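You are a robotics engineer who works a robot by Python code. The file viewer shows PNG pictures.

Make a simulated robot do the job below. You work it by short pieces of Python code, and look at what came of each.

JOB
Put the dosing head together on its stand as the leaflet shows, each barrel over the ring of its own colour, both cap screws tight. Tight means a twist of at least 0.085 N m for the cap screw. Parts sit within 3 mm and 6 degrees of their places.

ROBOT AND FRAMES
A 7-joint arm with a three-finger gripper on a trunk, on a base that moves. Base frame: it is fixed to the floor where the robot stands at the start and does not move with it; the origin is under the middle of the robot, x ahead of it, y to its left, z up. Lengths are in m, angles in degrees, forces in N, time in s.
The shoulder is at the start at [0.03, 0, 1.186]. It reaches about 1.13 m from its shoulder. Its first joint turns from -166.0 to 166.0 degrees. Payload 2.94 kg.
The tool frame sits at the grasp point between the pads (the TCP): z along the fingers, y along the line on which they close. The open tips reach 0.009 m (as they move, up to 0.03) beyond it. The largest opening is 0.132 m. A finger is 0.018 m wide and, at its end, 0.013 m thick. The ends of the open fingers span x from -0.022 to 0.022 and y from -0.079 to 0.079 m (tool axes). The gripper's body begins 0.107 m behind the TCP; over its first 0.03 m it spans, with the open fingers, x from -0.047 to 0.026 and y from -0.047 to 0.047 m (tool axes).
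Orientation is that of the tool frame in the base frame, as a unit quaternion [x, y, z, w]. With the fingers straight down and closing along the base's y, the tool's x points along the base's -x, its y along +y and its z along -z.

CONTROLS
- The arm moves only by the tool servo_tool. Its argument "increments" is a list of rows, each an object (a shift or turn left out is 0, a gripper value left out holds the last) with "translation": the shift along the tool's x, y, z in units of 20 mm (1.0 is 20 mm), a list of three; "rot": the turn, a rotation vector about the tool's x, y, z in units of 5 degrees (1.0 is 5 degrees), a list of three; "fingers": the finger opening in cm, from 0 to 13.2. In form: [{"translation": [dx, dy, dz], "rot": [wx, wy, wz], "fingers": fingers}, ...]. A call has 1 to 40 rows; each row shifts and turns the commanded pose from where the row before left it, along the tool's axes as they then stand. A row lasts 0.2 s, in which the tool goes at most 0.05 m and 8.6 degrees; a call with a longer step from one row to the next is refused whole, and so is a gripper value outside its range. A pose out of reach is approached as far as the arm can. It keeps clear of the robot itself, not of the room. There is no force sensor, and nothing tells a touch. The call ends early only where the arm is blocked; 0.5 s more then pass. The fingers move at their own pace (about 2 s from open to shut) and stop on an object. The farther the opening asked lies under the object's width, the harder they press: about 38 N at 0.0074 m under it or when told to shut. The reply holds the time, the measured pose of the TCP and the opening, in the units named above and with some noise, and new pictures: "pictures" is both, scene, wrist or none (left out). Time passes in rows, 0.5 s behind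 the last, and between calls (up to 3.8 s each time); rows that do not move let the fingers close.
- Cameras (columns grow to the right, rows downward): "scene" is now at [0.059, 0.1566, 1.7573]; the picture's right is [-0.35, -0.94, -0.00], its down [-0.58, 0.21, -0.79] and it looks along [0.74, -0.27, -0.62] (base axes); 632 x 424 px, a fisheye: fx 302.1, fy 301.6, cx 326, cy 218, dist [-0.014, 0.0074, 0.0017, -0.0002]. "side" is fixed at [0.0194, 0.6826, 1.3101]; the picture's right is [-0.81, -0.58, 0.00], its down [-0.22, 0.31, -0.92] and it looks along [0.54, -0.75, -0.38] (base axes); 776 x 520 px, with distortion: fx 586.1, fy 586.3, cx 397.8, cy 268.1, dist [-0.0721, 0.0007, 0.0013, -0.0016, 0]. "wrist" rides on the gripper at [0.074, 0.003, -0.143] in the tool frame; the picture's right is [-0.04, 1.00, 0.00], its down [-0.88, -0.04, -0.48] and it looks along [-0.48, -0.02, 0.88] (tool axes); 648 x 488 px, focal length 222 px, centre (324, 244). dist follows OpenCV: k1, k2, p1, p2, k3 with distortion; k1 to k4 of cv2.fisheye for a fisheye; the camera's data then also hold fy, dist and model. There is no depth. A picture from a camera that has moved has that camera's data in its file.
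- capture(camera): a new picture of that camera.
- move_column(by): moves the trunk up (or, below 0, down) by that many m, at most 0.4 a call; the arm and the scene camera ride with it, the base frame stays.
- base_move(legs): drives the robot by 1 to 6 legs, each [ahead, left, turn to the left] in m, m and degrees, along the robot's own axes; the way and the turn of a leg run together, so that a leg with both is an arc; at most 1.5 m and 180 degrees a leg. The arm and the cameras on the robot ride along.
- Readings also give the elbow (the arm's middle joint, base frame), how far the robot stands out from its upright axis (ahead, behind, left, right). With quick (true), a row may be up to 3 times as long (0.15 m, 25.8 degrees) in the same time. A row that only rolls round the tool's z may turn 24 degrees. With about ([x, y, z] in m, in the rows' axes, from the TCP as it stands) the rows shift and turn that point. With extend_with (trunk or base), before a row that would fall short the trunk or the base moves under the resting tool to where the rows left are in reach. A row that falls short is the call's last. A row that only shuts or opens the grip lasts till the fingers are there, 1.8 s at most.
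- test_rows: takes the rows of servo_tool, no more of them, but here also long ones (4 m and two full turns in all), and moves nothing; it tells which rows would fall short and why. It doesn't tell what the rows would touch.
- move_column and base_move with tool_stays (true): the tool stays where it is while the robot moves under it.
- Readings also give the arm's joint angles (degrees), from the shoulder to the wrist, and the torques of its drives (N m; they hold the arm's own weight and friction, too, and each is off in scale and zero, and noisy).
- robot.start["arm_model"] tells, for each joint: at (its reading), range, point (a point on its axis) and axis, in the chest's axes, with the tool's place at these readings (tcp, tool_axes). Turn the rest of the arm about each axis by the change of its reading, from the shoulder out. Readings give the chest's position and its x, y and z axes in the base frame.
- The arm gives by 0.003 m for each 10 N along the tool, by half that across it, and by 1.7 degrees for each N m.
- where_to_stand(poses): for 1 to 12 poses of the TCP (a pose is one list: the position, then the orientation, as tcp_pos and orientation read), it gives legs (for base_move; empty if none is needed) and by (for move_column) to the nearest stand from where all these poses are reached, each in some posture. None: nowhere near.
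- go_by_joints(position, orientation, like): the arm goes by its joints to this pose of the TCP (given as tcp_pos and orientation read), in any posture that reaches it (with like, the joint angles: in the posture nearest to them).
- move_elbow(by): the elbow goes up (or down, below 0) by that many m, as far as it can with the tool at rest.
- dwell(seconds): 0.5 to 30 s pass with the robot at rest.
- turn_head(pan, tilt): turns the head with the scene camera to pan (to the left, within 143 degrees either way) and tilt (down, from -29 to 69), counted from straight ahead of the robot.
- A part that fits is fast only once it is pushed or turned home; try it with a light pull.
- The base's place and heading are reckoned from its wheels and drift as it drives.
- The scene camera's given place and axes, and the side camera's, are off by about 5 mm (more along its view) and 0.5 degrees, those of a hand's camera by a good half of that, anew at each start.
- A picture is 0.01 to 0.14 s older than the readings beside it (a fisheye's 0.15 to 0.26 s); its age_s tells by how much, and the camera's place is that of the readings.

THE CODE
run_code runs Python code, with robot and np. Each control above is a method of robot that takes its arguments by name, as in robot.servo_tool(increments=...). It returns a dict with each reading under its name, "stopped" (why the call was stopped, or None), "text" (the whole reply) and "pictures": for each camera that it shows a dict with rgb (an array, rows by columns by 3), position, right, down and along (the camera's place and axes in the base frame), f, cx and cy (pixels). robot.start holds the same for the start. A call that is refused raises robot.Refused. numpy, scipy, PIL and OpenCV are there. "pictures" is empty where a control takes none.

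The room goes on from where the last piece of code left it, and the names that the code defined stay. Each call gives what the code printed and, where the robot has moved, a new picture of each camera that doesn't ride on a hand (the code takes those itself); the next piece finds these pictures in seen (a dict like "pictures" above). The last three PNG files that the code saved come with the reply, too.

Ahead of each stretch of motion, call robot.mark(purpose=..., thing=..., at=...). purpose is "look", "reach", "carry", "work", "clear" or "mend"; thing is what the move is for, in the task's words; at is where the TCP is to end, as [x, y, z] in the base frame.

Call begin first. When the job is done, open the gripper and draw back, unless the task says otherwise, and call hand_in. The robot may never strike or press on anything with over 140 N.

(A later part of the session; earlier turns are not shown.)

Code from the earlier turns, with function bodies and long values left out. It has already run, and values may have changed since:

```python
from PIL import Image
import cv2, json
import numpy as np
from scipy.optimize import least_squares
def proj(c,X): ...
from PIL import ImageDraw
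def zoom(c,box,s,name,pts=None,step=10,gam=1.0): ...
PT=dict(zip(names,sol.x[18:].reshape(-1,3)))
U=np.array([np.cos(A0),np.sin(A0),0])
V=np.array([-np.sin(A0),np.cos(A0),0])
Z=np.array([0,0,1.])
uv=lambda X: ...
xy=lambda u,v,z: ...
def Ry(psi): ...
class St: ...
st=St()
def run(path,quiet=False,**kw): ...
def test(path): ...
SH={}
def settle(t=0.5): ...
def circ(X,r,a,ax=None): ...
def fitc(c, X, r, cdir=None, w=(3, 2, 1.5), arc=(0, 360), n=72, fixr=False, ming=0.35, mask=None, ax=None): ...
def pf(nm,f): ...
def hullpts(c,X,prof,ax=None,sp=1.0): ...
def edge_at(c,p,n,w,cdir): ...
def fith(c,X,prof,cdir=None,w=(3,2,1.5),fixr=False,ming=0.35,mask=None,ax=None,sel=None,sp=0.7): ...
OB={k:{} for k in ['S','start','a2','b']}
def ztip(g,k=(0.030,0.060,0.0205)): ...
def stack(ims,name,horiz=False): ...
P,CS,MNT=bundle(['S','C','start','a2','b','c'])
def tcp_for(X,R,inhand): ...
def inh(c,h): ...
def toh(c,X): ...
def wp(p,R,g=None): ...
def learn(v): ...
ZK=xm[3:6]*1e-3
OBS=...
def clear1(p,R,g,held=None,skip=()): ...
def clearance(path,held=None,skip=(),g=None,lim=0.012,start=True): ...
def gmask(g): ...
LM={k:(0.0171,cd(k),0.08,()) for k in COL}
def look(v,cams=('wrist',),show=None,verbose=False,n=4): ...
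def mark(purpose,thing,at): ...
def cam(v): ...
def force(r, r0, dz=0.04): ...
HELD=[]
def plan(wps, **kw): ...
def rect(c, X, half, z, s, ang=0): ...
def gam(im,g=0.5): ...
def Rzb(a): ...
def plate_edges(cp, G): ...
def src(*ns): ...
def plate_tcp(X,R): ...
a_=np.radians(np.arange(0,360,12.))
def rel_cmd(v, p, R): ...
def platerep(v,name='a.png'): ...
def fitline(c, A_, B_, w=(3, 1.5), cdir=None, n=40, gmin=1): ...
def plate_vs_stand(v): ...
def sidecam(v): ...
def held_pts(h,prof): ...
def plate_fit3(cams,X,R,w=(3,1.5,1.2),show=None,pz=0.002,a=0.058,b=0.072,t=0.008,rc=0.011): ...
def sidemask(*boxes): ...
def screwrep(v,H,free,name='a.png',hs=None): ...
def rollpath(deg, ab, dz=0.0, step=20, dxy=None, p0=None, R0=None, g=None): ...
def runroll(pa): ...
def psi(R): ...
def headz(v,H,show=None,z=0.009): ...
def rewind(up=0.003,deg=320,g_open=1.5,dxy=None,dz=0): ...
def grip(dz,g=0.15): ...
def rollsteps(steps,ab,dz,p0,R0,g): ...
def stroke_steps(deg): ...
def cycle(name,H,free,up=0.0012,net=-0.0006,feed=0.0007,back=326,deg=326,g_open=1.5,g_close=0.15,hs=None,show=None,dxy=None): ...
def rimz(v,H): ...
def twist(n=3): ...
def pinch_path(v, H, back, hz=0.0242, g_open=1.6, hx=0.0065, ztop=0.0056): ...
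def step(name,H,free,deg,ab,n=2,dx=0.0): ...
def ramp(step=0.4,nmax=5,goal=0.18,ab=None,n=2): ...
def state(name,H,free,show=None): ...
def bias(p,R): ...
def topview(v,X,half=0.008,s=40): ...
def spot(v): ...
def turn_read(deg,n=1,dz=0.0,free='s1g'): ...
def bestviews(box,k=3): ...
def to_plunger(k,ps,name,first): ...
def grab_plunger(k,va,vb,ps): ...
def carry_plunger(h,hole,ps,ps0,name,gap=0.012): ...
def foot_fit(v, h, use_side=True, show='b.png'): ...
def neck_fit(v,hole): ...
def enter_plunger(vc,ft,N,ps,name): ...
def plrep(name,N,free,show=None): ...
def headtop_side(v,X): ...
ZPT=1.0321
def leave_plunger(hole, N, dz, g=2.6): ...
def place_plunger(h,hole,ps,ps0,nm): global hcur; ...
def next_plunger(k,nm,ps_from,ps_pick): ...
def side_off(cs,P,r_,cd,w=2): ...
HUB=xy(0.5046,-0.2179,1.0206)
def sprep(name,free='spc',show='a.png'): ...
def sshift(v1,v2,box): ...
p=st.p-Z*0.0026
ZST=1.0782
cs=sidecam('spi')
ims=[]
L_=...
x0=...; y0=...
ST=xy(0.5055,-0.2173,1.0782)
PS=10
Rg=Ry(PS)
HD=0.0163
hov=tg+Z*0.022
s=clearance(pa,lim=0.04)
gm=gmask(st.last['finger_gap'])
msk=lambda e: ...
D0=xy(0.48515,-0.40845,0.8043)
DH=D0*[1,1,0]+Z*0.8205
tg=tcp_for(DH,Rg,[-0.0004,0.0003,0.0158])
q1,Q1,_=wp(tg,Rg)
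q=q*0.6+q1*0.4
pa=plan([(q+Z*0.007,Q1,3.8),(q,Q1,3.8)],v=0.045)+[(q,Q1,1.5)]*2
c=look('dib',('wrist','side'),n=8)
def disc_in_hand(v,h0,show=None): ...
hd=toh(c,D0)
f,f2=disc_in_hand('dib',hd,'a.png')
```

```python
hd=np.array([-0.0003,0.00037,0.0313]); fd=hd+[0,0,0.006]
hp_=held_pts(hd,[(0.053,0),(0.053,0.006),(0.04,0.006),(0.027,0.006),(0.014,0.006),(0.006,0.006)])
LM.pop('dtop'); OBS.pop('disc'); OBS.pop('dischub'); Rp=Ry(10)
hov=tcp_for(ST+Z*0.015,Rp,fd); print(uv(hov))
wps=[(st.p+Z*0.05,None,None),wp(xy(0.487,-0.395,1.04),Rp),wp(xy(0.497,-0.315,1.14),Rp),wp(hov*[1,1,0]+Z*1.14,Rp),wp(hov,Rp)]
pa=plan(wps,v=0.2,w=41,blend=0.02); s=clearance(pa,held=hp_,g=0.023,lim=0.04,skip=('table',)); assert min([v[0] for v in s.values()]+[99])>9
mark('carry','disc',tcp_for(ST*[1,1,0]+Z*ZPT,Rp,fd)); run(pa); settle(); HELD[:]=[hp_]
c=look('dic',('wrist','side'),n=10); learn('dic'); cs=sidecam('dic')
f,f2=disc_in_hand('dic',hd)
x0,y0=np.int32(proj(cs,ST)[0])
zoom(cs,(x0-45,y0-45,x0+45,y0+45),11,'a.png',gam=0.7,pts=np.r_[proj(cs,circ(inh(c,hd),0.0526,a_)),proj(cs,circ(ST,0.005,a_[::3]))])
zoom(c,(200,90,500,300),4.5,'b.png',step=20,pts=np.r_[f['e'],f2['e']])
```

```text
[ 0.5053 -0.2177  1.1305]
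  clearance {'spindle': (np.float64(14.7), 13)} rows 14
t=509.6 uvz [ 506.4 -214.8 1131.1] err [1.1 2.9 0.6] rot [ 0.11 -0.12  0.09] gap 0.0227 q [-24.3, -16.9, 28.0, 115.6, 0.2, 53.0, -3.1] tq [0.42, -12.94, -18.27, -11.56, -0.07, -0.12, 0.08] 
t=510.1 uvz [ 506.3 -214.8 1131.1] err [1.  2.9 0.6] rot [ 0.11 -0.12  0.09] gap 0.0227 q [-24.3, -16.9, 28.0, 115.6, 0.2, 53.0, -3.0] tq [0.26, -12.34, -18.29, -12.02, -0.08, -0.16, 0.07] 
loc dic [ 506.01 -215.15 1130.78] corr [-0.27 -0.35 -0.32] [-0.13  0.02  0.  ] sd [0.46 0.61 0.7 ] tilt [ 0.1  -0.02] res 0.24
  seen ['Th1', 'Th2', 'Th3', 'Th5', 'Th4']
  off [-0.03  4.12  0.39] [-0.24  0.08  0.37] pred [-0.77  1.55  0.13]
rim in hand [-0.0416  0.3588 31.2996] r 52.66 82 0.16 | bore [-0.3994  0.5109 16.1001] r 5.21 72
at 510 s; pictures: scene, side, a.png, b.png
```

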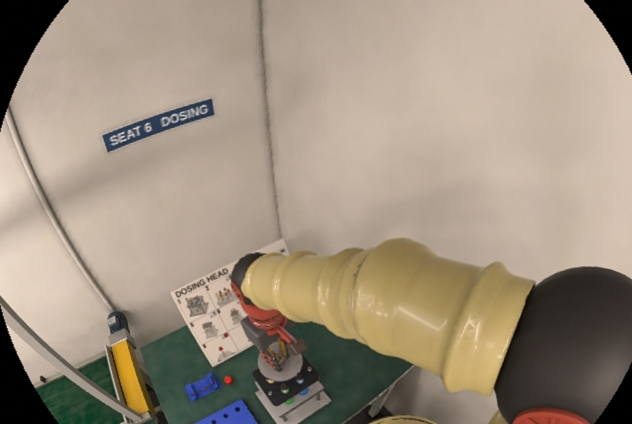

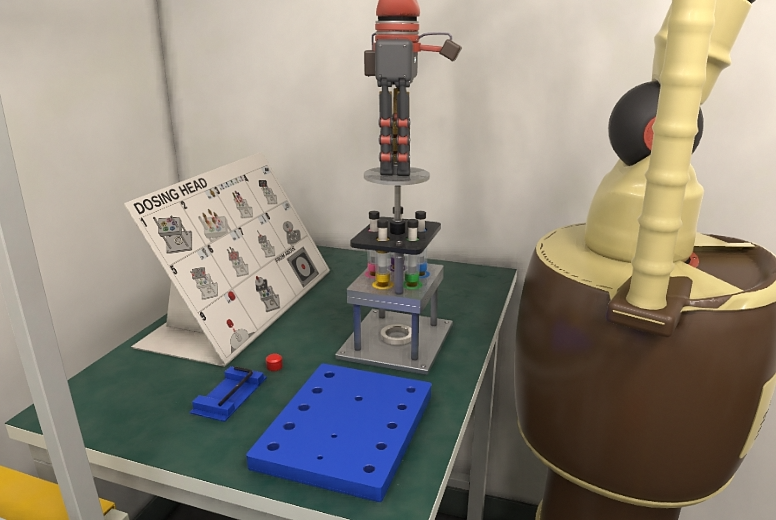

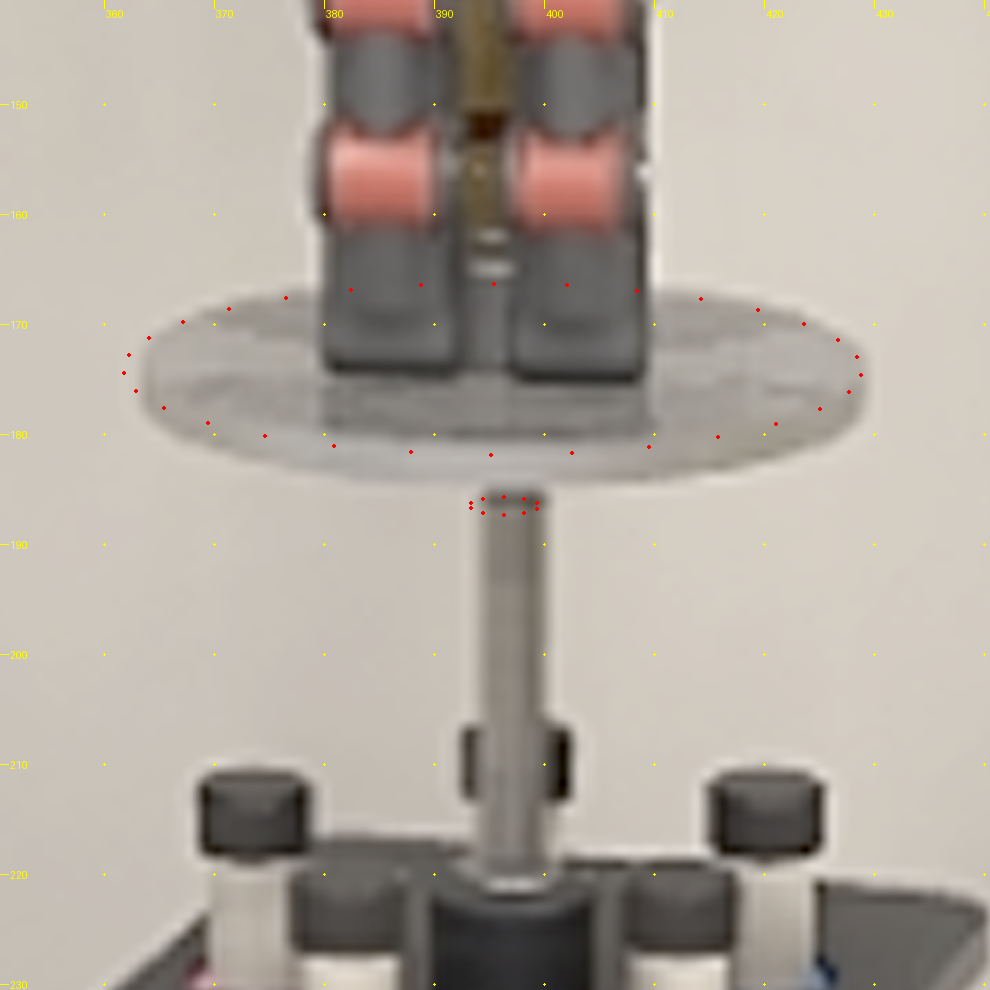

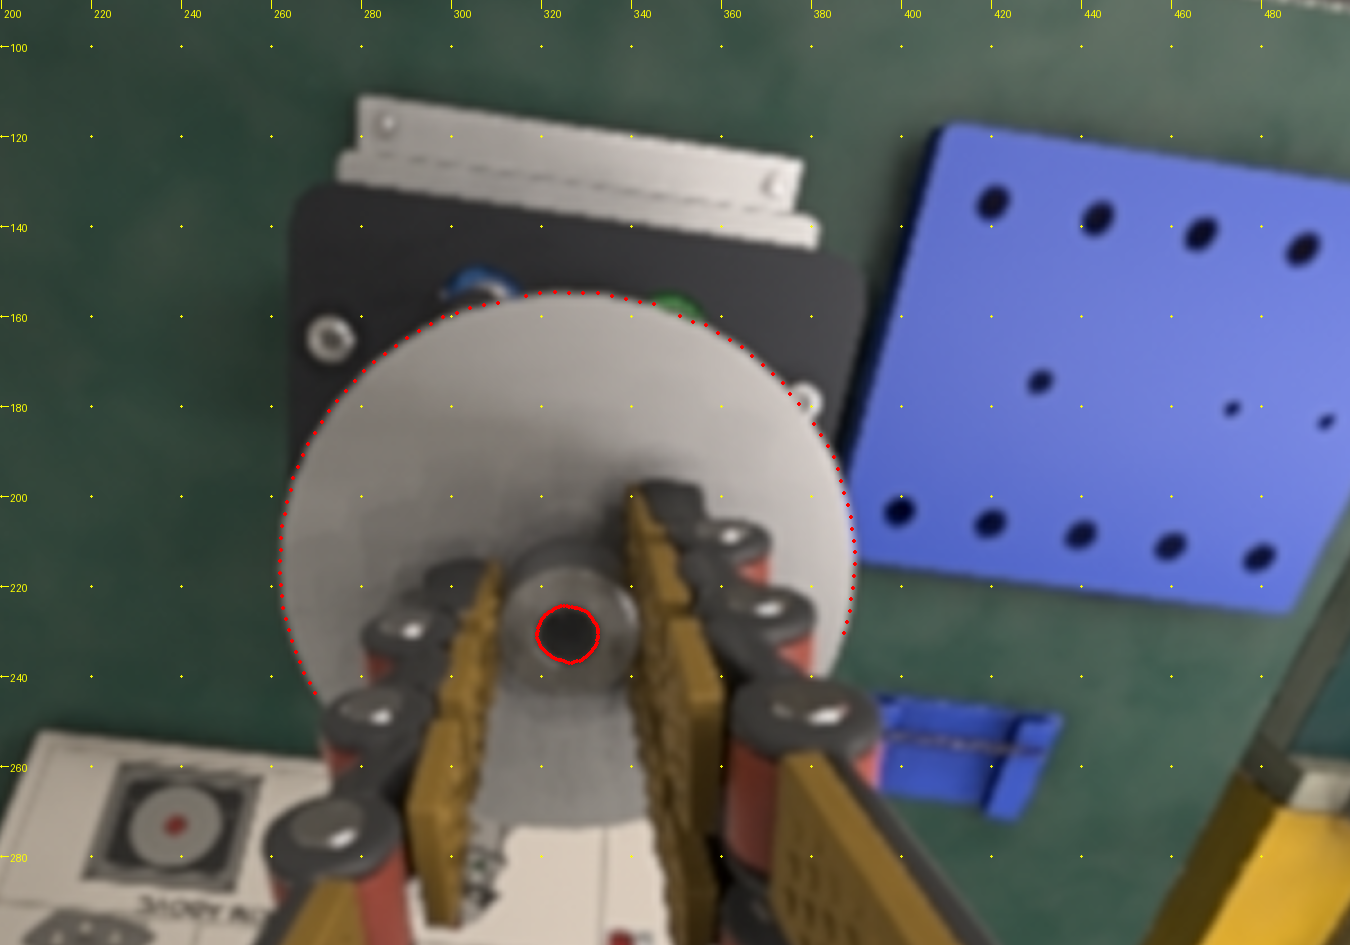

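```python
def refs(v):
    c=cam(v); out=[]
    f=fitc(c,PT['postR']*[1,1,0]+Z*1.007,0.0048,(-1,-1,-1),w=(2.5,1.5)); out+=list(uv(f['X'])[:2]*1000)
    A_,B_,an,rm,e=fitline(c,xy(0.4445,-0.27,1.002),xy(0.4445,-0.165,1.002)); out+=[uv((A_+B_)/2)[0]*1000]
    A_,B_,an,rm,e=fitline(c,xy(0.458,-0.292,1.002),xy(0.50,-0.292,1.002)); out+=[uv((A_+B_)/2)[1]*1000]
    A_,B_,an,rm,e=fitline(c,xy(0.456,-0.144,1.002),xy(0.485,-0.144,1.002)); out+=[uv((A_+B_)/2)[1]*1000]
    print(v,np.round(out,2)); return np.array(out)
R_=[refs(v) for v in ['spc','spd','spe','sph','spi','dic']]
c=cam('dic'); cs=sidecam('dic')
o1,r1,rt=side_off(cs,np.array([ST-Z*d for d in np.arange(0.003,0.03,0.003)]),0.005,(1,1,1)); print('spindle right offset',np.round(o1,2))
hd=np.array([-0.0002,0.0004,0.0313]); fd=hd+[0,0,0.005]
o2,r2,_=side_off(cs,np.array([inh(c,hd+[0,0,d]) for d in (0.001,0.002,0.003,0.004)]),0.0526,(1,1,1),w=2.5); print('disc right offset',np.round(o2,2),np.round(r2,2))
print('model: bore - spindle',uv(inh(c,fd)-ST)*1000,'along right',(inh(c,fd)-ST)@rt*1000)
# level of the disc in the side picture
def disc_side(v,X,show=None):
    cs=sidecam(v); x=np.zeros(5)
    for ww in (2.5,1.5):
        ax=np.array([0,0,1.])+U*x[2]+V*x[3]; ax/=np.linalg.norm(ax); Xc=X+rt*x[0]+Z*x[1]
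        D,Q,nn=hullpts(cs,Xc,[(0.0526+x[4],0),(0.0526+x[4],-0.005)],ax,0.7); e,g,ok=edge_at(cs,proj(cs,Xc+D),nn,ww,(1,1,1)); ok&=(g>3)&(np.abs(D@rt)>0.027)
        dep=D@ax; rad=D-np.outer(dep,ax)-Q*x[4]
        def f(x):
            a=np.array([0,0,1.])+U*x[2]+V*x[3]; a/=np.linalg.norm(a); rr=rad-np.outer(rad@a,a)
            return np.sum((proj(cs,X+rt*x[0]+Z*x[1]+rr[ok]+np.outer(dep[ok],a)+Q[ok]*x[4])-e[ok])*nn[ok],1)
        s=least_squares(f,x,loss='cauchy',f_scale=0.3,x_scale=[1e-3,1e-3,1e-2,1e-2,1e-3]); x=s.x
    print('side disc: right %.2f up %.2f tilt u %.2f v %.2f dr %.2f n %d'%(x[0]*1e3,x[1]*1e3,np.degrees(x[2]),np.degrees(x[3]),x[4]*1e3,ok.sum())); return x
disc_side('dic',inh(c,hd))
```

```text
spc [ 482.95 -278.15  446.66 -289.92 -140.65]
spd [ 482.56 -277.92  446.3  -289.78 -143.81]
spe [ 482.71 -278.49  446.42 -290.25 -145.84]
sph [ 482.95 -278.09  446.62 -289.85 -145.6 ]
spi [ 483.34 -278.21  446.93 -290.02 -145.2 ]
dic [ 483.3  -277.73  447.14 -289.55 -144.51]
spindle right offset [1.48 1.47 1.42 1.39 1.47 1.39 1.32 1.25 1.33]
disc right offset [1.57 1.57 1.55 1.49] [51.95 51.98 51.94 51.88]
model: bore - spindle [ 0.6972  2.5642 16.2762] along right -1.4600019173871774
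side disc: right 1.45 up 0.79 tilt u -0.54 v 0.54 dr -0.67 n 113
at 510 s; pictures: none, as the robot has not moved
```

```python
STv=ST+xy(0.0,0.00045,0)
tg=tcp_for(STv-Z*0.008,Rp,fd); q,Q=rel_cmd('dic',tg,Rp); q1,Q1,_=wp(tg,Rp); print(uv(q-q1)*1000); q=(q+q1)/2
mark('work','disc',tcp_for(ST*[1,1,0]+Z*ZPT,Rp,fd))
pa=plan([(q+Z*0.013,Q1,None)],v=0.035); pa+=plan([(q,Q1,None)],v=0.022,p0=pa[-1][0],R_0=Q1,ease=False); run(pa)
def direp(name,show='a.png'):
    c=look(name,('wrist','side'),n=6); e=uv(inh(c,fd)-ST); F=force(st.last,SH['dic']['r']); print('underside - spindle top',e*1000,'z %.2f'%(inh(c,fd)[2]*1000),'force',F)
    cs=sidecam(name); x0,y0=np.int32(proj(cs,ST)[0]); stack([zoom(c,(295,195,355,265),11,None,gam=0.6),zoom(cs,(x0-40,y0-30,x0+40,y0+60),9,None,gam=0.7)],show,True); return e,F
e,F=direp('did')
```

```text
[-0.4558 -1.6023 -0.1852]
t=511.9 uvz [ 507.6 -218.6 1106.7] err [ 2.5 -0.5  0.3] rot [ 0.11 -0.12  0.09] gap 0.0227 q [-24.0, -16.0, 29.7, 116.4, 0.2, 49.7, -3.4] tq [-0.13, -13.43, -18.47, -11.48, -0.27, -0.26, 0.13] 
loc did [ 506.02 -218.05 1106.8 ] corr [-1.58  0.52  0.1 ] [ 0.04  0.08 -0.01] sd [0.77 0.57 0.56] tilt [0.04 0.14] res 0.4
  seen ['Th1', 'Th2', 'Th3', 'Th5', 'Th4']
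underside - spindle top [ 0.6756 -0.2289 -7.7012] z 1070.50 force [-0.2  0.6 -0.1]
at 512 s; pictures: scene, side, a.png
```

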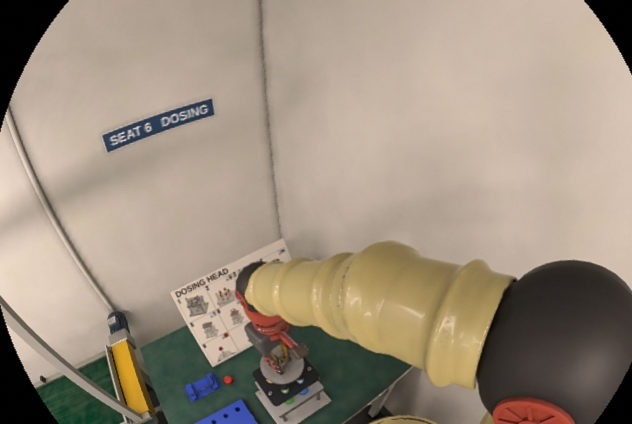

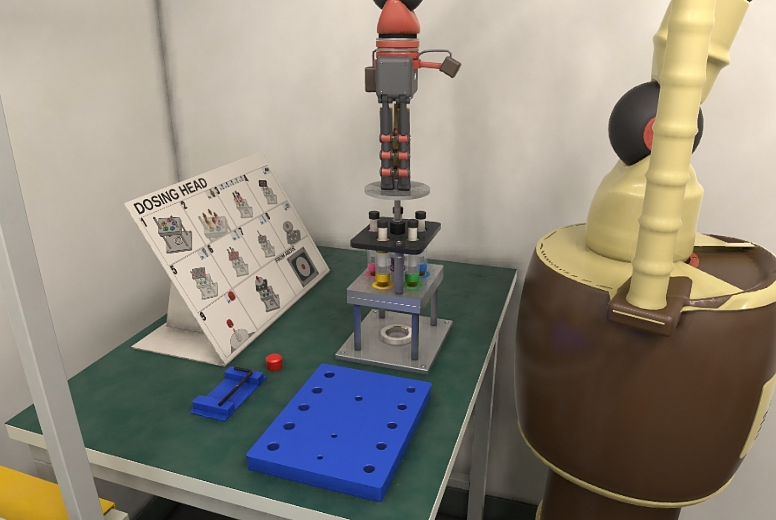

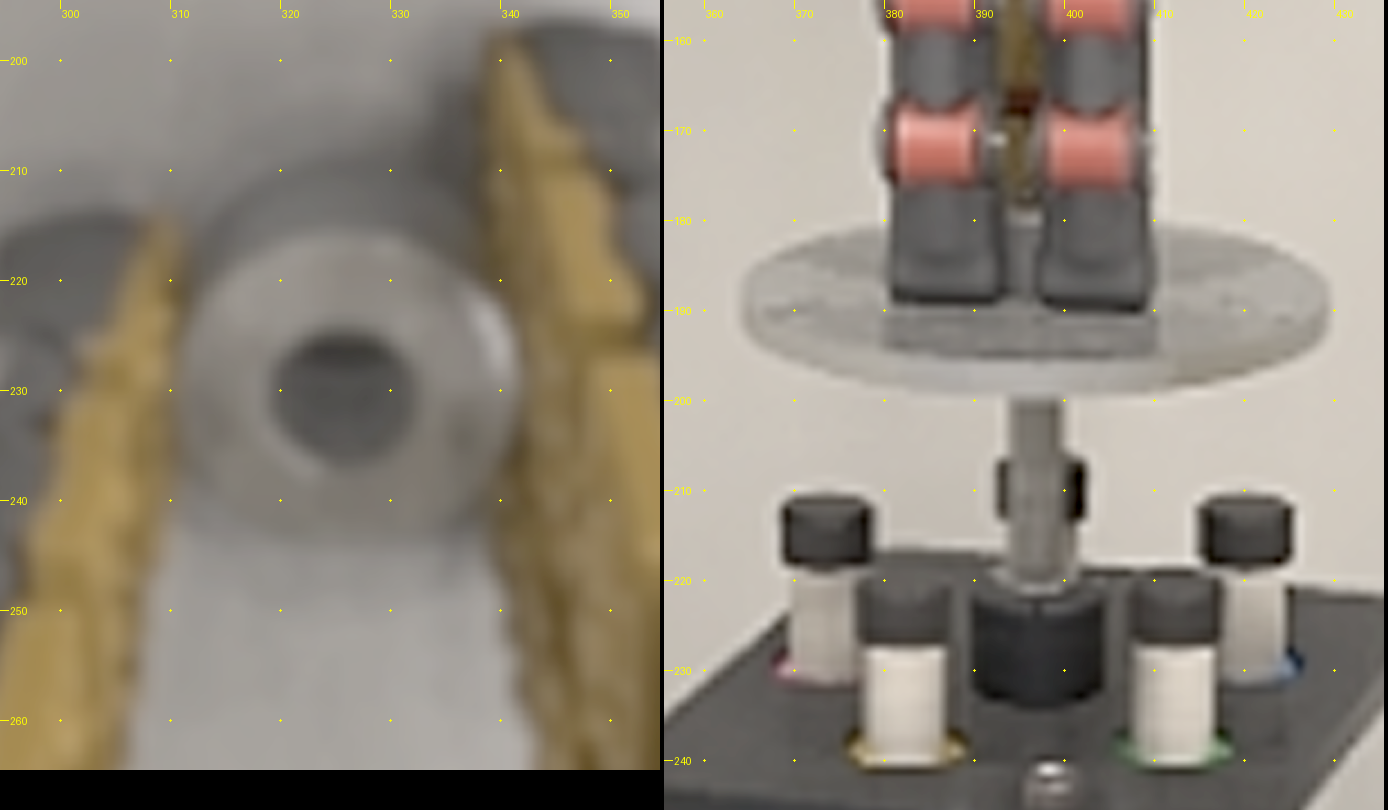

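```python
q=st.p-Z*(inh(cam('did'),fd)[2]-ZPT)-U*0.0007
pa=plan([(q+Z*0.006,None,None)],v=0.05); pa+=plan([(q-Z*0.005,None,None)],v=0.022,p0=pa[-1][0],ease=False); run(pa)
e,F=direp('die')
```

```text
t=513.8 uvz [ 505.3 -218.3 1069.3] err [1.  0.  6.3] rot [ 0.08 -0.15  0.07] gap 0.0227 q [-23.9, -14.1, 32.5, 117.1, 0.2, 44.2, -3.5] tq [0.37, -8.97, -13.37, -7.38, -0.51, -0.44, 0.16] 
loc die [ 505.12 -218.34 1068.91] corr [-0.17 -0.08 -0.39] [-0.1   0.01 -0.03] sd [0.4  0.49 0.71] tilt [0.12 0.01] res 0.38
  seen ['Th1', 'Th2', 'Th3', 'Th5', 'Th4']
underside - spindle top [ -0.18    -0.6099 -45.5888] z 1032.61 force [-0.8  1.7 12.6]
at 514 s; pictures: scene, side, a.png
```

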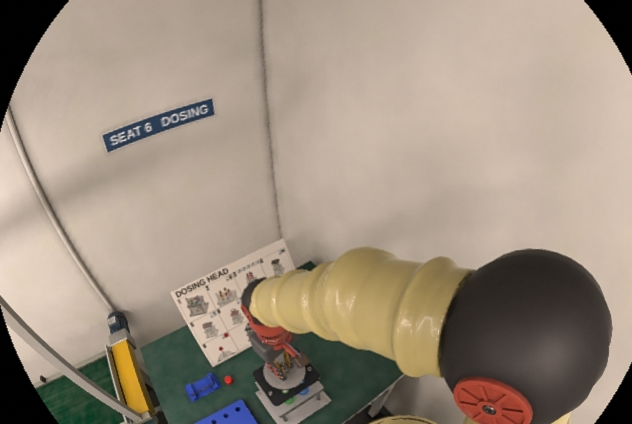

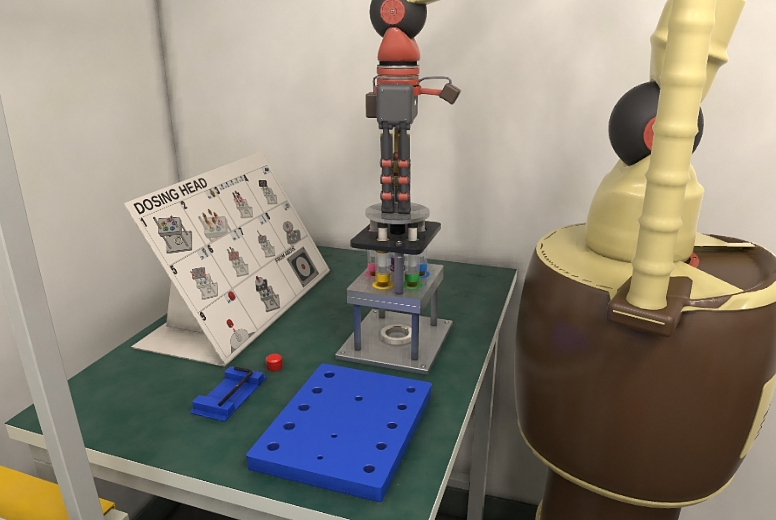

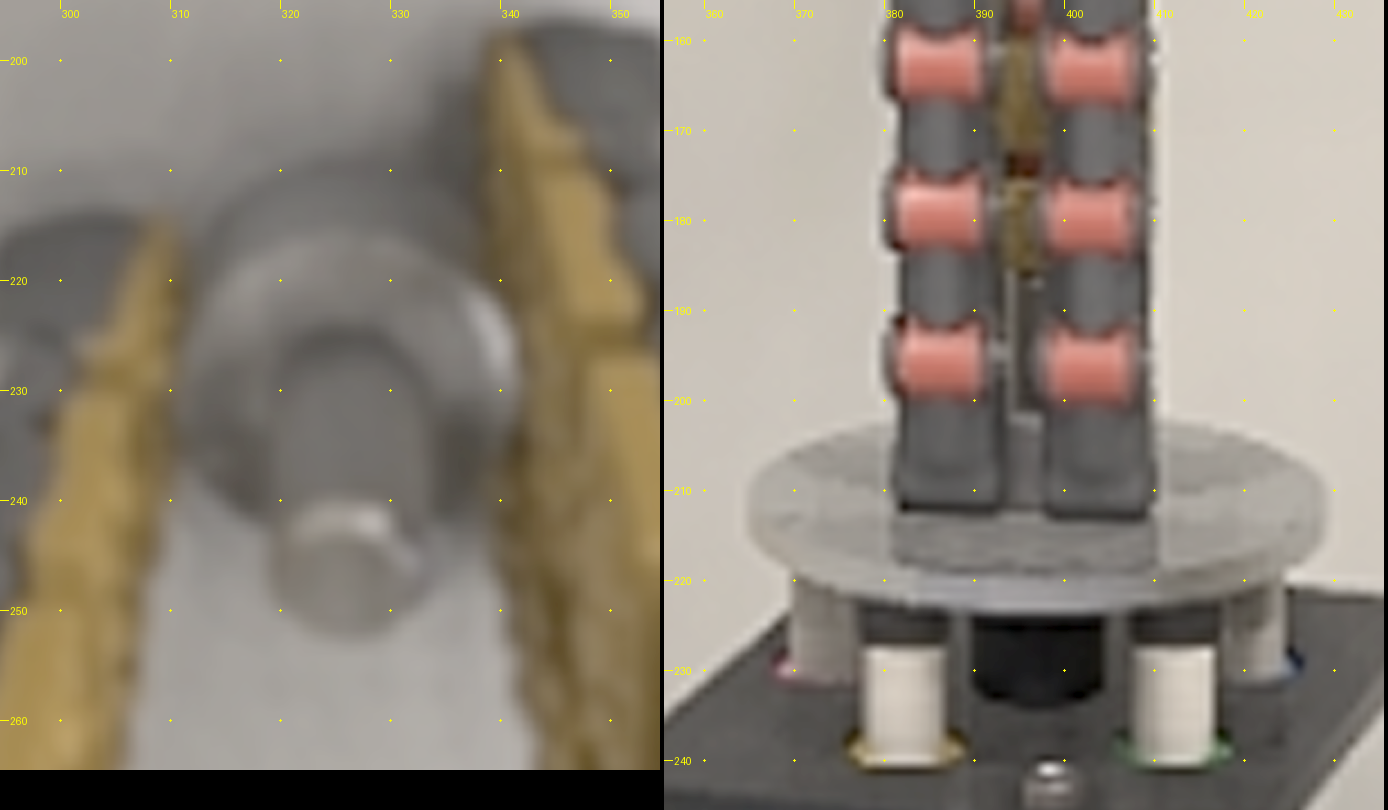

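```python
disc_side('die',ST*[1,1,0]+Z*(ZPT+0.005))
K0=PT['knob']; L_=[]
for v in CS:
    if v in SH and 'wrist' in SH[v]:
        cc=CS[v]; d=K0-cc['position']
        if d@cc['along']<0.05: continue
        p=proj(cc,K0)[0]
        if 25<p[0]<620 and 25<p[1]<460 and not gmask(SH[v]['r']['finger_gap'])[int(p[1])-12:int(p[1])+12,int(p[0])-12:int(p[0])+12].any(): L_.append((d@cc['along'],v))
L_.sort(); print([(round(d,3),v,np.round(uv(CS[v]['position']-K0),2).tolist()) for d,v in L_[:10]])
ims=[]
for d,v in [L_[0],L_[3],L_[8]]:
    cc=cam(v); x0,y0=np.int32(proj(cc,K0)[0]); ims.append(zoom(cc,(x0-40,y0-40,x0+40,y0+40),6,None,pts=proj(cc,np.r_[circ(K0,0.012,a_),circ(K0*[1,1,0]+Z*0.799,0.012,a_)])))
stack(ims,'a.png',True)
cs=sidecam('die'); x0,y0=np.int32(proj(cs,K0)[0]); zoom(cs,(x0-50,y0-20,x0+25,y0+35),14,'b.png',pts=proj(cs,np.r_[circ(K0,0.012,a_),circ(K0*[1,1,0]+Z*0.799,0.012,a_)]))
print(OBS['keyrest'],OBS['table'])
for ps in (-90,-75,-60,-45,-30,-15,0,15,30,45,60,75,90,105):
    d=clear1(tcp_for(K0,Ry(ps),[0,0,0.0155]),Ry(ps),0.034,skip=('table','knob')); print(ps,{k:round(v*1000,1) for k,v in d.items() if v<0.04})
```

```text
side disc: right 1.06 up 0.42 tilt u -0.99 v 2.81 dr -0.54 n 118
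[(np.float64(0.208), 'byb', [0.1, 0.14, 0.2]), (np.float64(0.233), 'bya', [0.1, 0.14, 0.22]), (np.float64(0.248), 'bgd2', [-0.18, -0.05, 0.33]), (np.float64(0.252), 'bgd1', [-0.18, -0.05, 0.33]), (np.float64(0.253), 'bpd2', [-0.12, -0.07, 0.33]), (np.float64(0.258), 'bpd1', [-0.12, -0.07, 0.33]), (np.float64(0.263), 'bgc', [-0.18, -0.05, 0.35]), (np.float64(0.266), 's2q0', [-0.2, -0.14, 0.36]), (np.float64(0.267), 'p4b', [-0.18, 0.13, 0.23]), (np.float64(0.268), 'bpc', [-0.12, -0.07, 0.35])]
('b', array([0.6392, 0.2173, 0.8087]), array([[ 0.9537,  0.3007,  0.    ],
       [-0.3007,  0.9537,  0.    ],
       [ 0.    ,  0.    ,  1.    ]]), array([0.03  , 0.06  , 0.0092])) ('b', array([0.6851, 0.0053, 0.779 ]), array([[ 0.9537,  0.3007,  0.    ],
       [-0.3007,  0.9537,  0.    ],
       [ 0.    ,  0.    ,  1.    ]]), array([0.31 , 0.421, 0.019]))
-90 {'keyrest': np.float64(6.4)}
-75 {'leaflet': np.float64(37.1), 'keyrest': np.float64(-1.4)}
-60 {'leaflet': np.float64(35.1), 'lbase': np.float64(38.2), 'keyrest': np.float64(-4.2)}
-45 {'leaflet': np.float64(35.7), 'lbase': np.float64(38.8), 'keyrest': np.float64(-6.9)}
-30 {'leaflet': np.float64(39.0), 'keyrest': np.float64(-7.1)}
-15 {'keyrest': np.float64(-4.8)}
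0 {'keyrest': np.float64(-1.4)}
15 {'keyrest': np.float64(-4.8), 'plate': np.float64(28.4)}
30 {'keyrest': np.float64(-7.1), 'plate': np.float64(22.8)}
45 {'keyrest': np.float64(-6.9), 'plate': np.float64(20.9)}
60 {'keyrest': np.float64(-4.2), 'plate': np.float64(34.3)}
75 {'keyrest': np.float64(0.0)}
90 {'keyrest': np.float64(6.4)}
105 {'keyrest': np.float64(10.7)}
at 514 s; pictures: a.png, b.png
```

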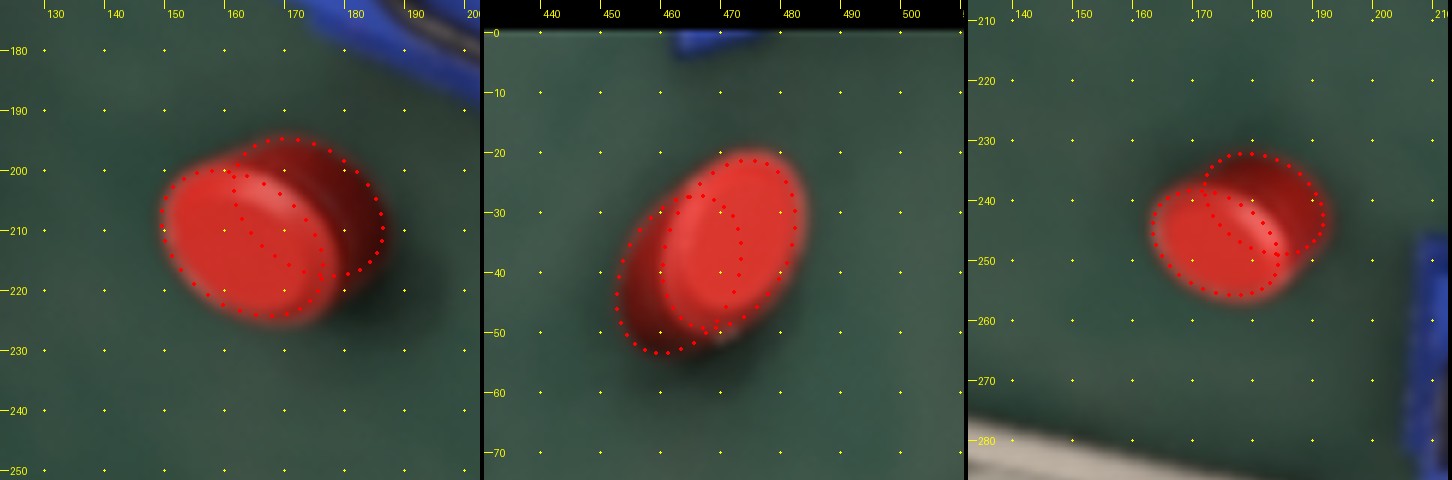

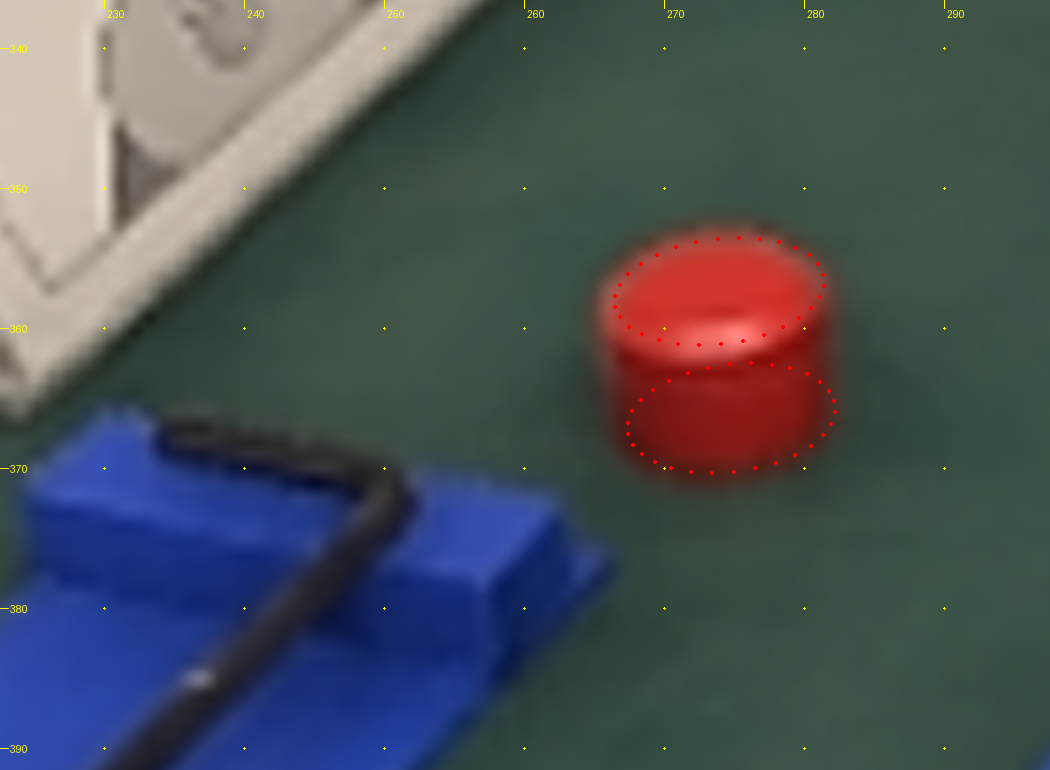

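```python
ims=[]
for v in ['byb','p4b','dic']:
    row=[]
    for z in (0.803,0.816):
        im=Image.fromarray(rect(cam(v),xy(0.67,-0.04,0),0.07,z,3.4)); d=ImageDraw.Draw(im)
        for vv in range(-100,30,20): X_=(0.07-(vv/1000+0.04))*3400; d.line([X_,0,X_,476],fill=(255,255,0)); d.text((X_+2,2),str(vv),fill=(255,255,0))
        for uu in range(620,740,20): Y_=(0.07-(uu/1000-0.67))*3400; d.line([0,Y_,10,Y_],fill=(255,255,0)); d.text((12,Y_-5),str(uu),fill=(255,255,0))
        row.append(np.array(im))
    ims.append(np.vstack(row))
Image.fromarray(np.hstack(ims)).save('a.png')
KPROF=[(0.0095,0),(0.0117,-0.001),(0.0125,-0.003),(0.0125,-0.0172)]
for v in ['byb','bya','p4b','p4a','p3a','bpd1','bpc']:
    f=fith(cam(v),K0,KPROF,(-1,0.5,0),w=(3,2,1.5)); pf(v,f)
```

```text
byb [668.15 -75.72 816.16] r=10.38 rms=0.19 n=115 px=[163.2  213.34]
bya [668.81 -74.96 816.16] r=10.47 rms=0.15 n=106 px=[179.16 204.22]
p4b [668.93 -74.87 816.16] r=10.44 rms=0.18 n=110 px=[173.9  248.02]
p4a [669.45 -75.45 816.16] r=10.51 rms=0.20 n=107 px=[180.15 240.27]
p3a [669.97 -75.26 816.16] r=10.44 rms=0.21 n=94 px=[217.13 250.18]
bpd1 [669.28 -74.47 816.16] r=10.47 rms=0.14 n=102 px=[426.35  48.6 ]
bpc [669.41 -74.15 816.16] r=10.31 rms=0.19 n=96 px=[423.86  51.89]
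at 514 s; pictures: a.png
```

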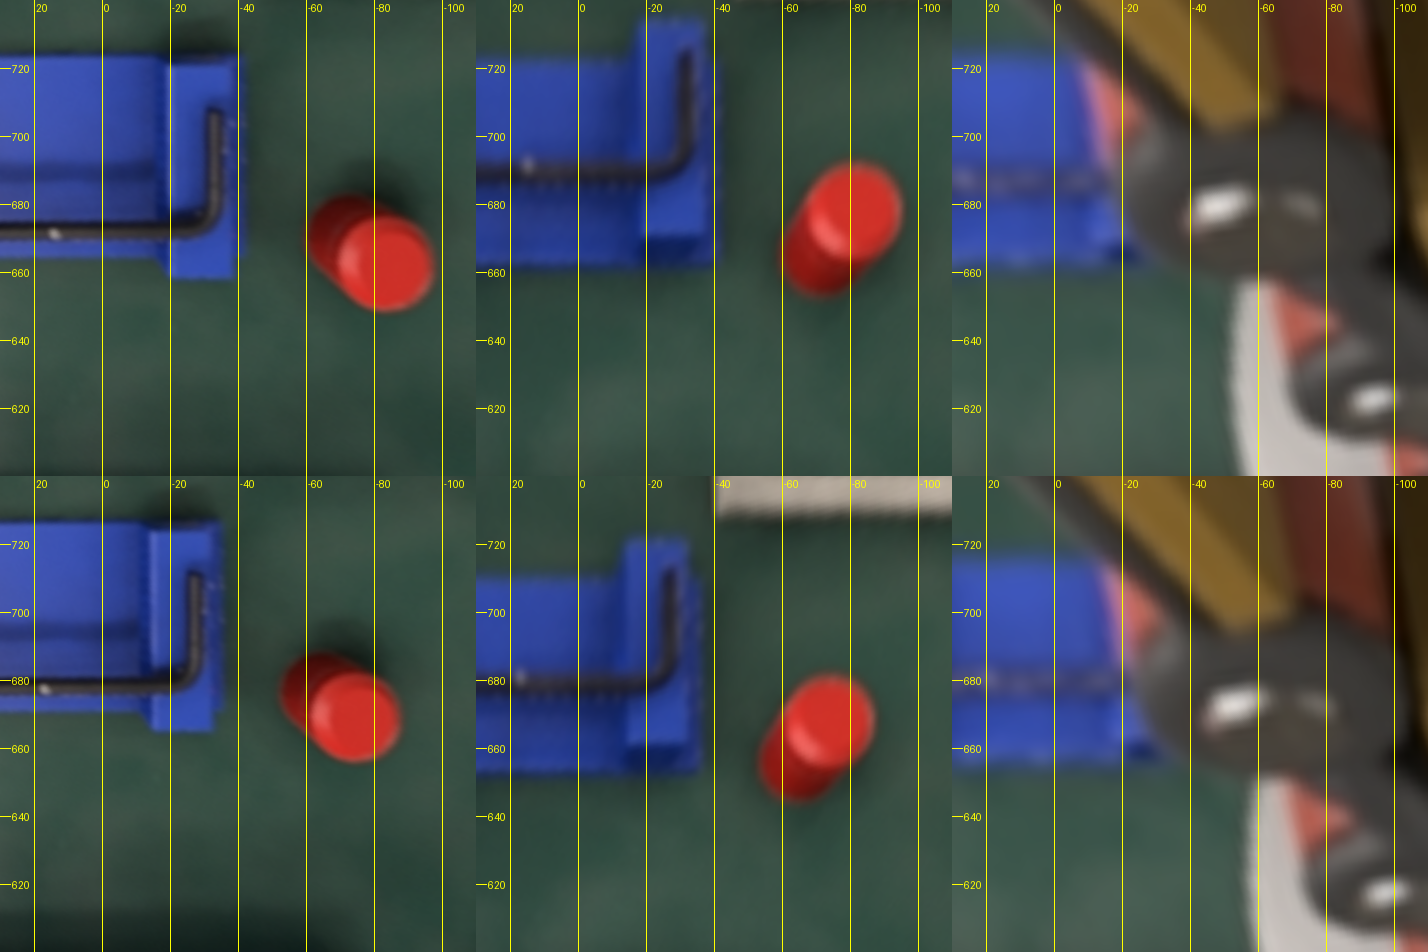

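```python
OBS['keyrest']=('b',xy(0.693,0.019,0.801),OBS['keyrest'][2],np.array([0.031,0.060,0.003])); OBS['keyblock']=('b',xy(0.693,0.019,0.8085),OBS['keyrest'][2],np.array([0.031,0.053,0.0095]))
K0=xy(0.669,-0.0748,0.8162); PT['knob']=K0; OBS['knob']=('c',K0,0.013,0.7985,0.817)
DT=ST*[1,1,0]+Z*(ZPT+0.005); OBS['disc']=('c',DT,0.053,ZPT,ZPT+0.005); OBS['dischub']=('c',DT,0.012,ZPT,ZPT+0.0215)
PS=80; Rg=Ry(PS); HK=0.0148; tg=tcp_for(K0,Rg,[0,0.0003,HK]); hov=tg+Z*0.023
p=st.p+Z*0.0058; rel=[(p,st.R,st.g),(p,st.R,3.8),(p,st.R,3.8)]
pa=plan([(p+Z*0.055,st.R,3.8),wp(xy(0.575,-0.155,1.125),Ry(32)),wp(xy(0.655,-0.085,1.04),Ry(62)),wp(hov+Z*0.05,Rg),wp(hov,Rg)],v=0.22,w=41,blend=0.016,p0=p,g0=3.8)
s=clearance(rel+pa,lim=0.04,start=False); print(test(rel+pa))
print(clear1(tg,Rg,0.038))
```

```text
clearance {'disc': (np.float64(1.6), 0), 'dischub': (np.float64(6.3), 0), 'plhv': (np.float64(6.6), 0), 'plhy': (np.float64(6.7), 0), 'plhg': (np.float64(6.7), 0), 'knob': (np.float64(9.3), 15), 'spindle': (np.float64(12.3), 4), 'platehub': (np.float64(16.7), 0), 'keyblock': (np.float64(18.6), 15), 'plhb': (np.float64(18.9), 0), 'plhp': (np.float64(22.2), 0), 'keyrest': (np.float64(23.1), 15), 'table': (np.float64(26.0), 15), 'plate': (np.float64(36.0), 0)} rows 16
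every row is in reach
None
{'table': np.float64(0.0029393206256597137), 'wall': np.float64(0.45960223203542544), 'tray': np.float64(0.04727329443159871), 'deck': np.float64(0.07121735667299407), 'base': np.float64(0.05625710169635373), 'leaflet': np.float64(0.03708612637740018), 'lbase': np.float64(0.040254685260990915), 'lstrut': np.float64(0.10756385088894423), 'keyrest': np.float64(0.011690711883830744), 'postL': np.float64(0.14095271120888242), 'postR': np.float64(0.1732206843568766), 'knob': np.float64(0.005866372200293289), 'frame': np.float64(0.28693322955082046), 'ctl': np.float64(0.3269282033275567), 'plate': np.float64(0.06697026128227446), 'platehub': np.float64(0.11967515026034574), 'scL': np.float64(0.14316575421086525), 'scR': np.float64(0.17545843082109464), 'plhv': np.float64(0.13016211523571303), 'plhp': np.float64(0.08654604219091538), 'plhb': np.float64(0.16250137178987398), 'plhy': np.float64(0.10475496581400984), 'plhg': np.float64(0.14913410499815996), 'spindle': np.float64(0.12641140769229425), 'keyblock': np.float64(0.016169322999807088), 'disc': np.float64(0.08137379963473888), 'dischub': np.float64(0.12143774519612137)}
at 514 s; pictures: scene, side
```

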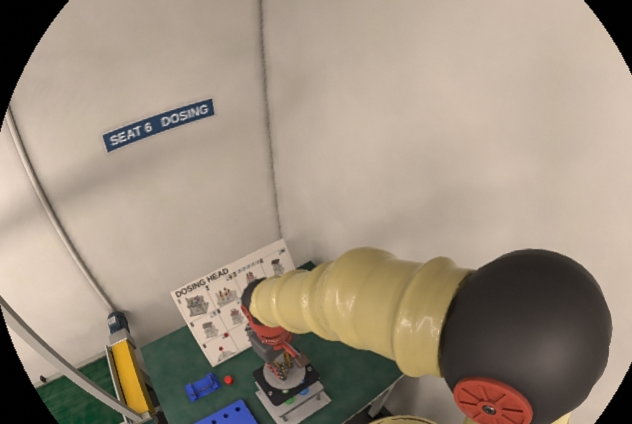

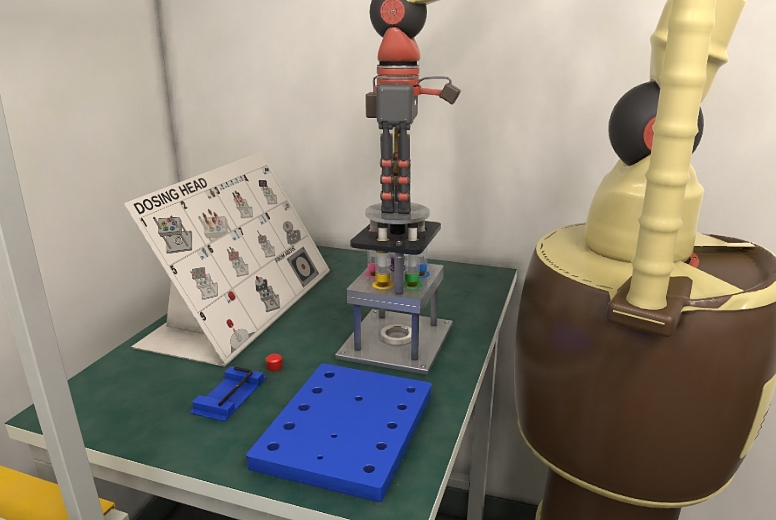

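```python
mark('clear','disc',p+Z*0.055); run(rel); HELD[:]=[]; c=look('dif',('wrist','side'),n=8); print('force',force(st.last,SH['spc']['r']))
gm=gmask(st.last['finger_gap']); msk=lambda e:gm[np.int32(e[:,1]+.5),np.int32(e[:,0]+.5)]==0
f=fitc(c,DT,0.0526,(-1,-1,-1),w=(3.5,2,1.5),mask=msk,n=144); pf('rim',f); assert st.last['finger_gap']>0.035
mark('reach','knob',tg); run(pa); settle(); c=look('kna',('wrist','side'),n=8); learn('kna')
KPROF=[(0.0102,0),(0.0124,-0.001),(0.0132,-0.003),(0.0132,-0.0172)]
fk_=fith(c,K0,KPROF,(-1,0.5,0),w=(3,2,1.5)); pf('knob',fk_)
stack([zoom(c,(270,160,380,270),6,None,pts=fk_['e']),zoom(sidecam('kna'),(345,170,450,280),6,None,gam=0.7)],'a.png',True)
```

```text
t=515.1 uvz [ 504.9 -218.  1069.4] err [0.6 0.2 0.6] rot [ 0.08 -0.15  0.07] gap 0.0382 q [-24.0, -14.2, 32.5, 117.2, 0.1, 44.3, -3.4] tq [0.28, -13.68, -17.94, -9.99, -0.09, -0.17, 0.03] 
loc dif [ 504.73 -218.27 1069.02] corr [-0.21 -0.22 -0.38] [-0.12  0.01 -0.03] sd [0.41 0.52 0.72] tilt [ 0.11 -0.01] res 0.46
  seen ['Th1', 'Th2', 'Th3', 'Th5', 'Th4']
force [0.2 0.  0.1]
rim [ 505.43 -217.99 1037.1 ] r=52.85 rms=0.11 n=93 px=[325.32 222.9 ]
t=518.4 uvz [669.1 -74.9 854.7] err [-0.2 -0.1  0.7] rot [0.02 0.41 0.  ] gap 0.0382 q [-36.3, 25.9, 36.6, 85.9, 0.4, 31.6, -61.1] tq [-0.46, -28.88, -21.83, -8.22, -0.12, -0.18, 0.14] 
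t=518.9 uvz [669.4 -75.  854.3] err [ 0.1 -0.2  0.3] rot [ 0.02  0.41 -0.07] gap 0.0382 q [-36.3, 25.9, 36.6, 85.9, 0.4, 31.6, -61.1] tq [0.02, -29.2, -21.64, -7.91, -0.17, -0.17, 0.09] 
loc kna [669.51 -75.54 853.28] corr [ 0.08 -0.54 -1.02] [-0.05 -0.05  0.02] sd [0.43 0.38 0.56] tilt [-0.36 -0.04] res 0.39
  seen ['Th1', 'Th2', 'Th3', 'Th5', 'Th4']
  off [-1.23  2.84 -0.75] [-0.2   0.35  0.44] pred [-1.43  3.54 -0.01]
knob [669.17 -74.25 816.2 ] r=10.39 rms=0.19 n=122 px=[325.51 221.18]
at 519 s; pictures: scene, side, a.png
```

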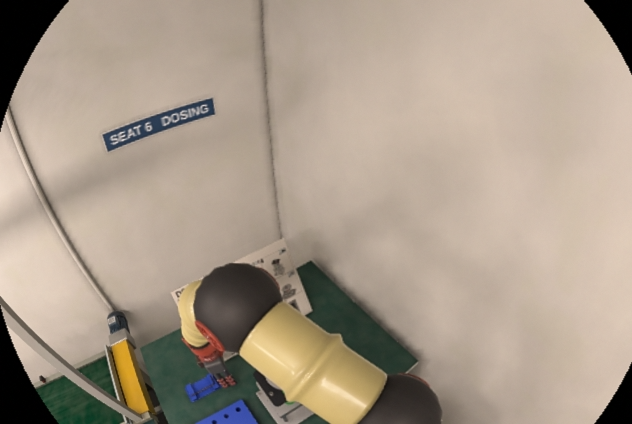

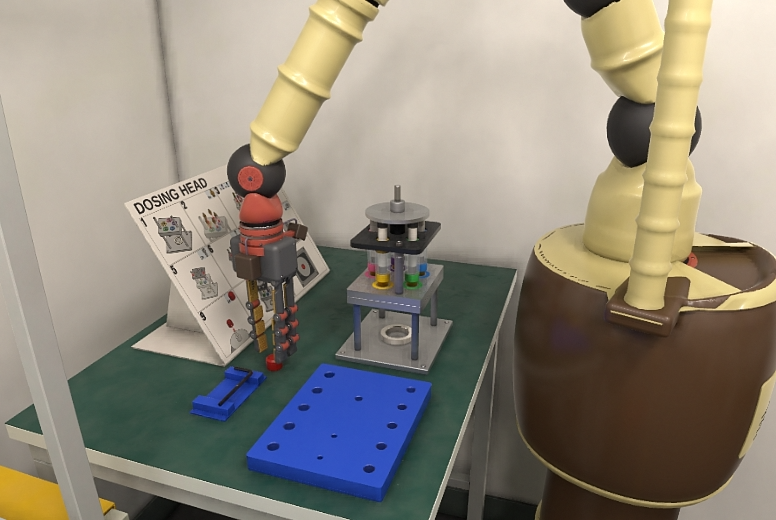

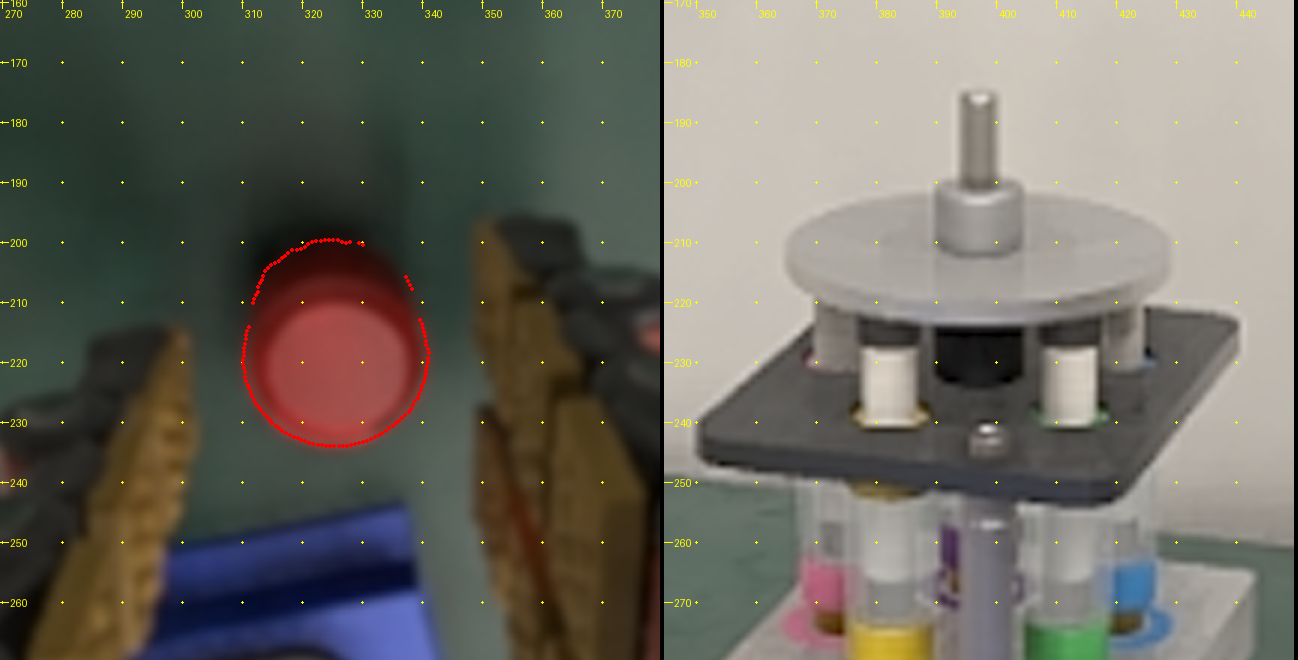

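```python
K1=xy(0.66917,-0.0744,0.8162)
tg=tcp_for(K1,Rg,[-0.0003,0.0003,HK]); q,Q=rel_cmd('kna',tg,Rg); q1,Q1,_=wp(tg,Rg); print(uv(q-q1)*1000); q=(q+q1)/2
pa=plan([(q+Z*0.007,Q1,3.8),(q,Q1,3.8)],v=0.045)+[(q,Q1,1.6)]*2; clearance(pa[:-2],lim=0.012)
mark('reach','knob',tg); run(pa); c=look('knb',('wrist','side'),n=8); print('force',force(st.last,SH['kna']['r']))
def knob_in_hand(v,h0,show=None):
    c=cam(v); gm=cv2.erode(gmask(SH[v]['r']['finger_gap']),np.ones((5,5),np.uint8)); msk=lambda e:gm[np.int32(e[:,1]+.5),np.int32(e[:,0]+.5)]==0
    f=fith(c,inh(c,h0),KPROF,(-1,1,0),w=(3,2,1.5),mask=msk,fixr=True,ax=-c['tR'][:,2]); f2=fitc(c,inh(c,h0),0.010,(-1,-1,-1),w=(2,1.5))
    print('knob in hand',toh(c,f['X'])*1000,f['n'],round(f['rms'],2),'| flat top',toh(c,f2['X'])*1000,'r %.2f'%(f2['r']*1000),f2['n'])
    if show: return zoom(c,(295,185,360,260),10,show,pts=np.r_[f['e'],f2['e']],gam=0.7)
    return f,f2
hk=toh(c,K1); print(hk*1000); im=knob_in_hand('knb',hk,'a.png'); f0=fitc(cam('kna'),K1,0.010,(-1,-1,-1),w=(2,1.5)); pf('flat top from above',f0)
cs=sidecam('knb'); stack([im,zoom(cs,(250,330,305,385),13,None,gam=0.7)],'a.png',True)
```

```text
[-0.0879  0.0736  0.1106]
  clearance {'table': (np.float64(3.0), 4), 'knob': (np.float64(5.8), 4), 'keyrest': (np.float64(11.5), 3)} rows 5
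t=521.9 uvz [670.1 -74.9 830.7] err [ 0.7 -0.2 -0.4] rot [-0.   -0.   -0.08] gap 0.0247 q [-36.5, 28.0, 37.4, 84.8, 0.1, 29.4, -60.7] tq [-0.14, -29.91, -21.59, -7.82, -0.22, -0.26, 0.11] 
loc knb [670.35 -74.88 830.32] corr [ 0.26  0.02 -0.38] [-0.04 -0.03 -0.03] sd [0.5  0.46 0.46] tilt [ 0.03 -0.04] res 0.47
  seen ['Th3', 'Th5', 'Th4']
force [-0.2  0.  -0.2]
[-0.2699  1.2552 14.119 ]
knob in hand [ 0.4302 -0.0441 14.1203] 58 0.27 | flat top [-0.0062  0.3732 14.1197] r 9.95 60
flat top from above [668.95 -74.34 816.2 ] r=9.87 rms=0.12 n=62 px=[325.75 221.02]
at 522 s; pictures: scene, side, a.png
```

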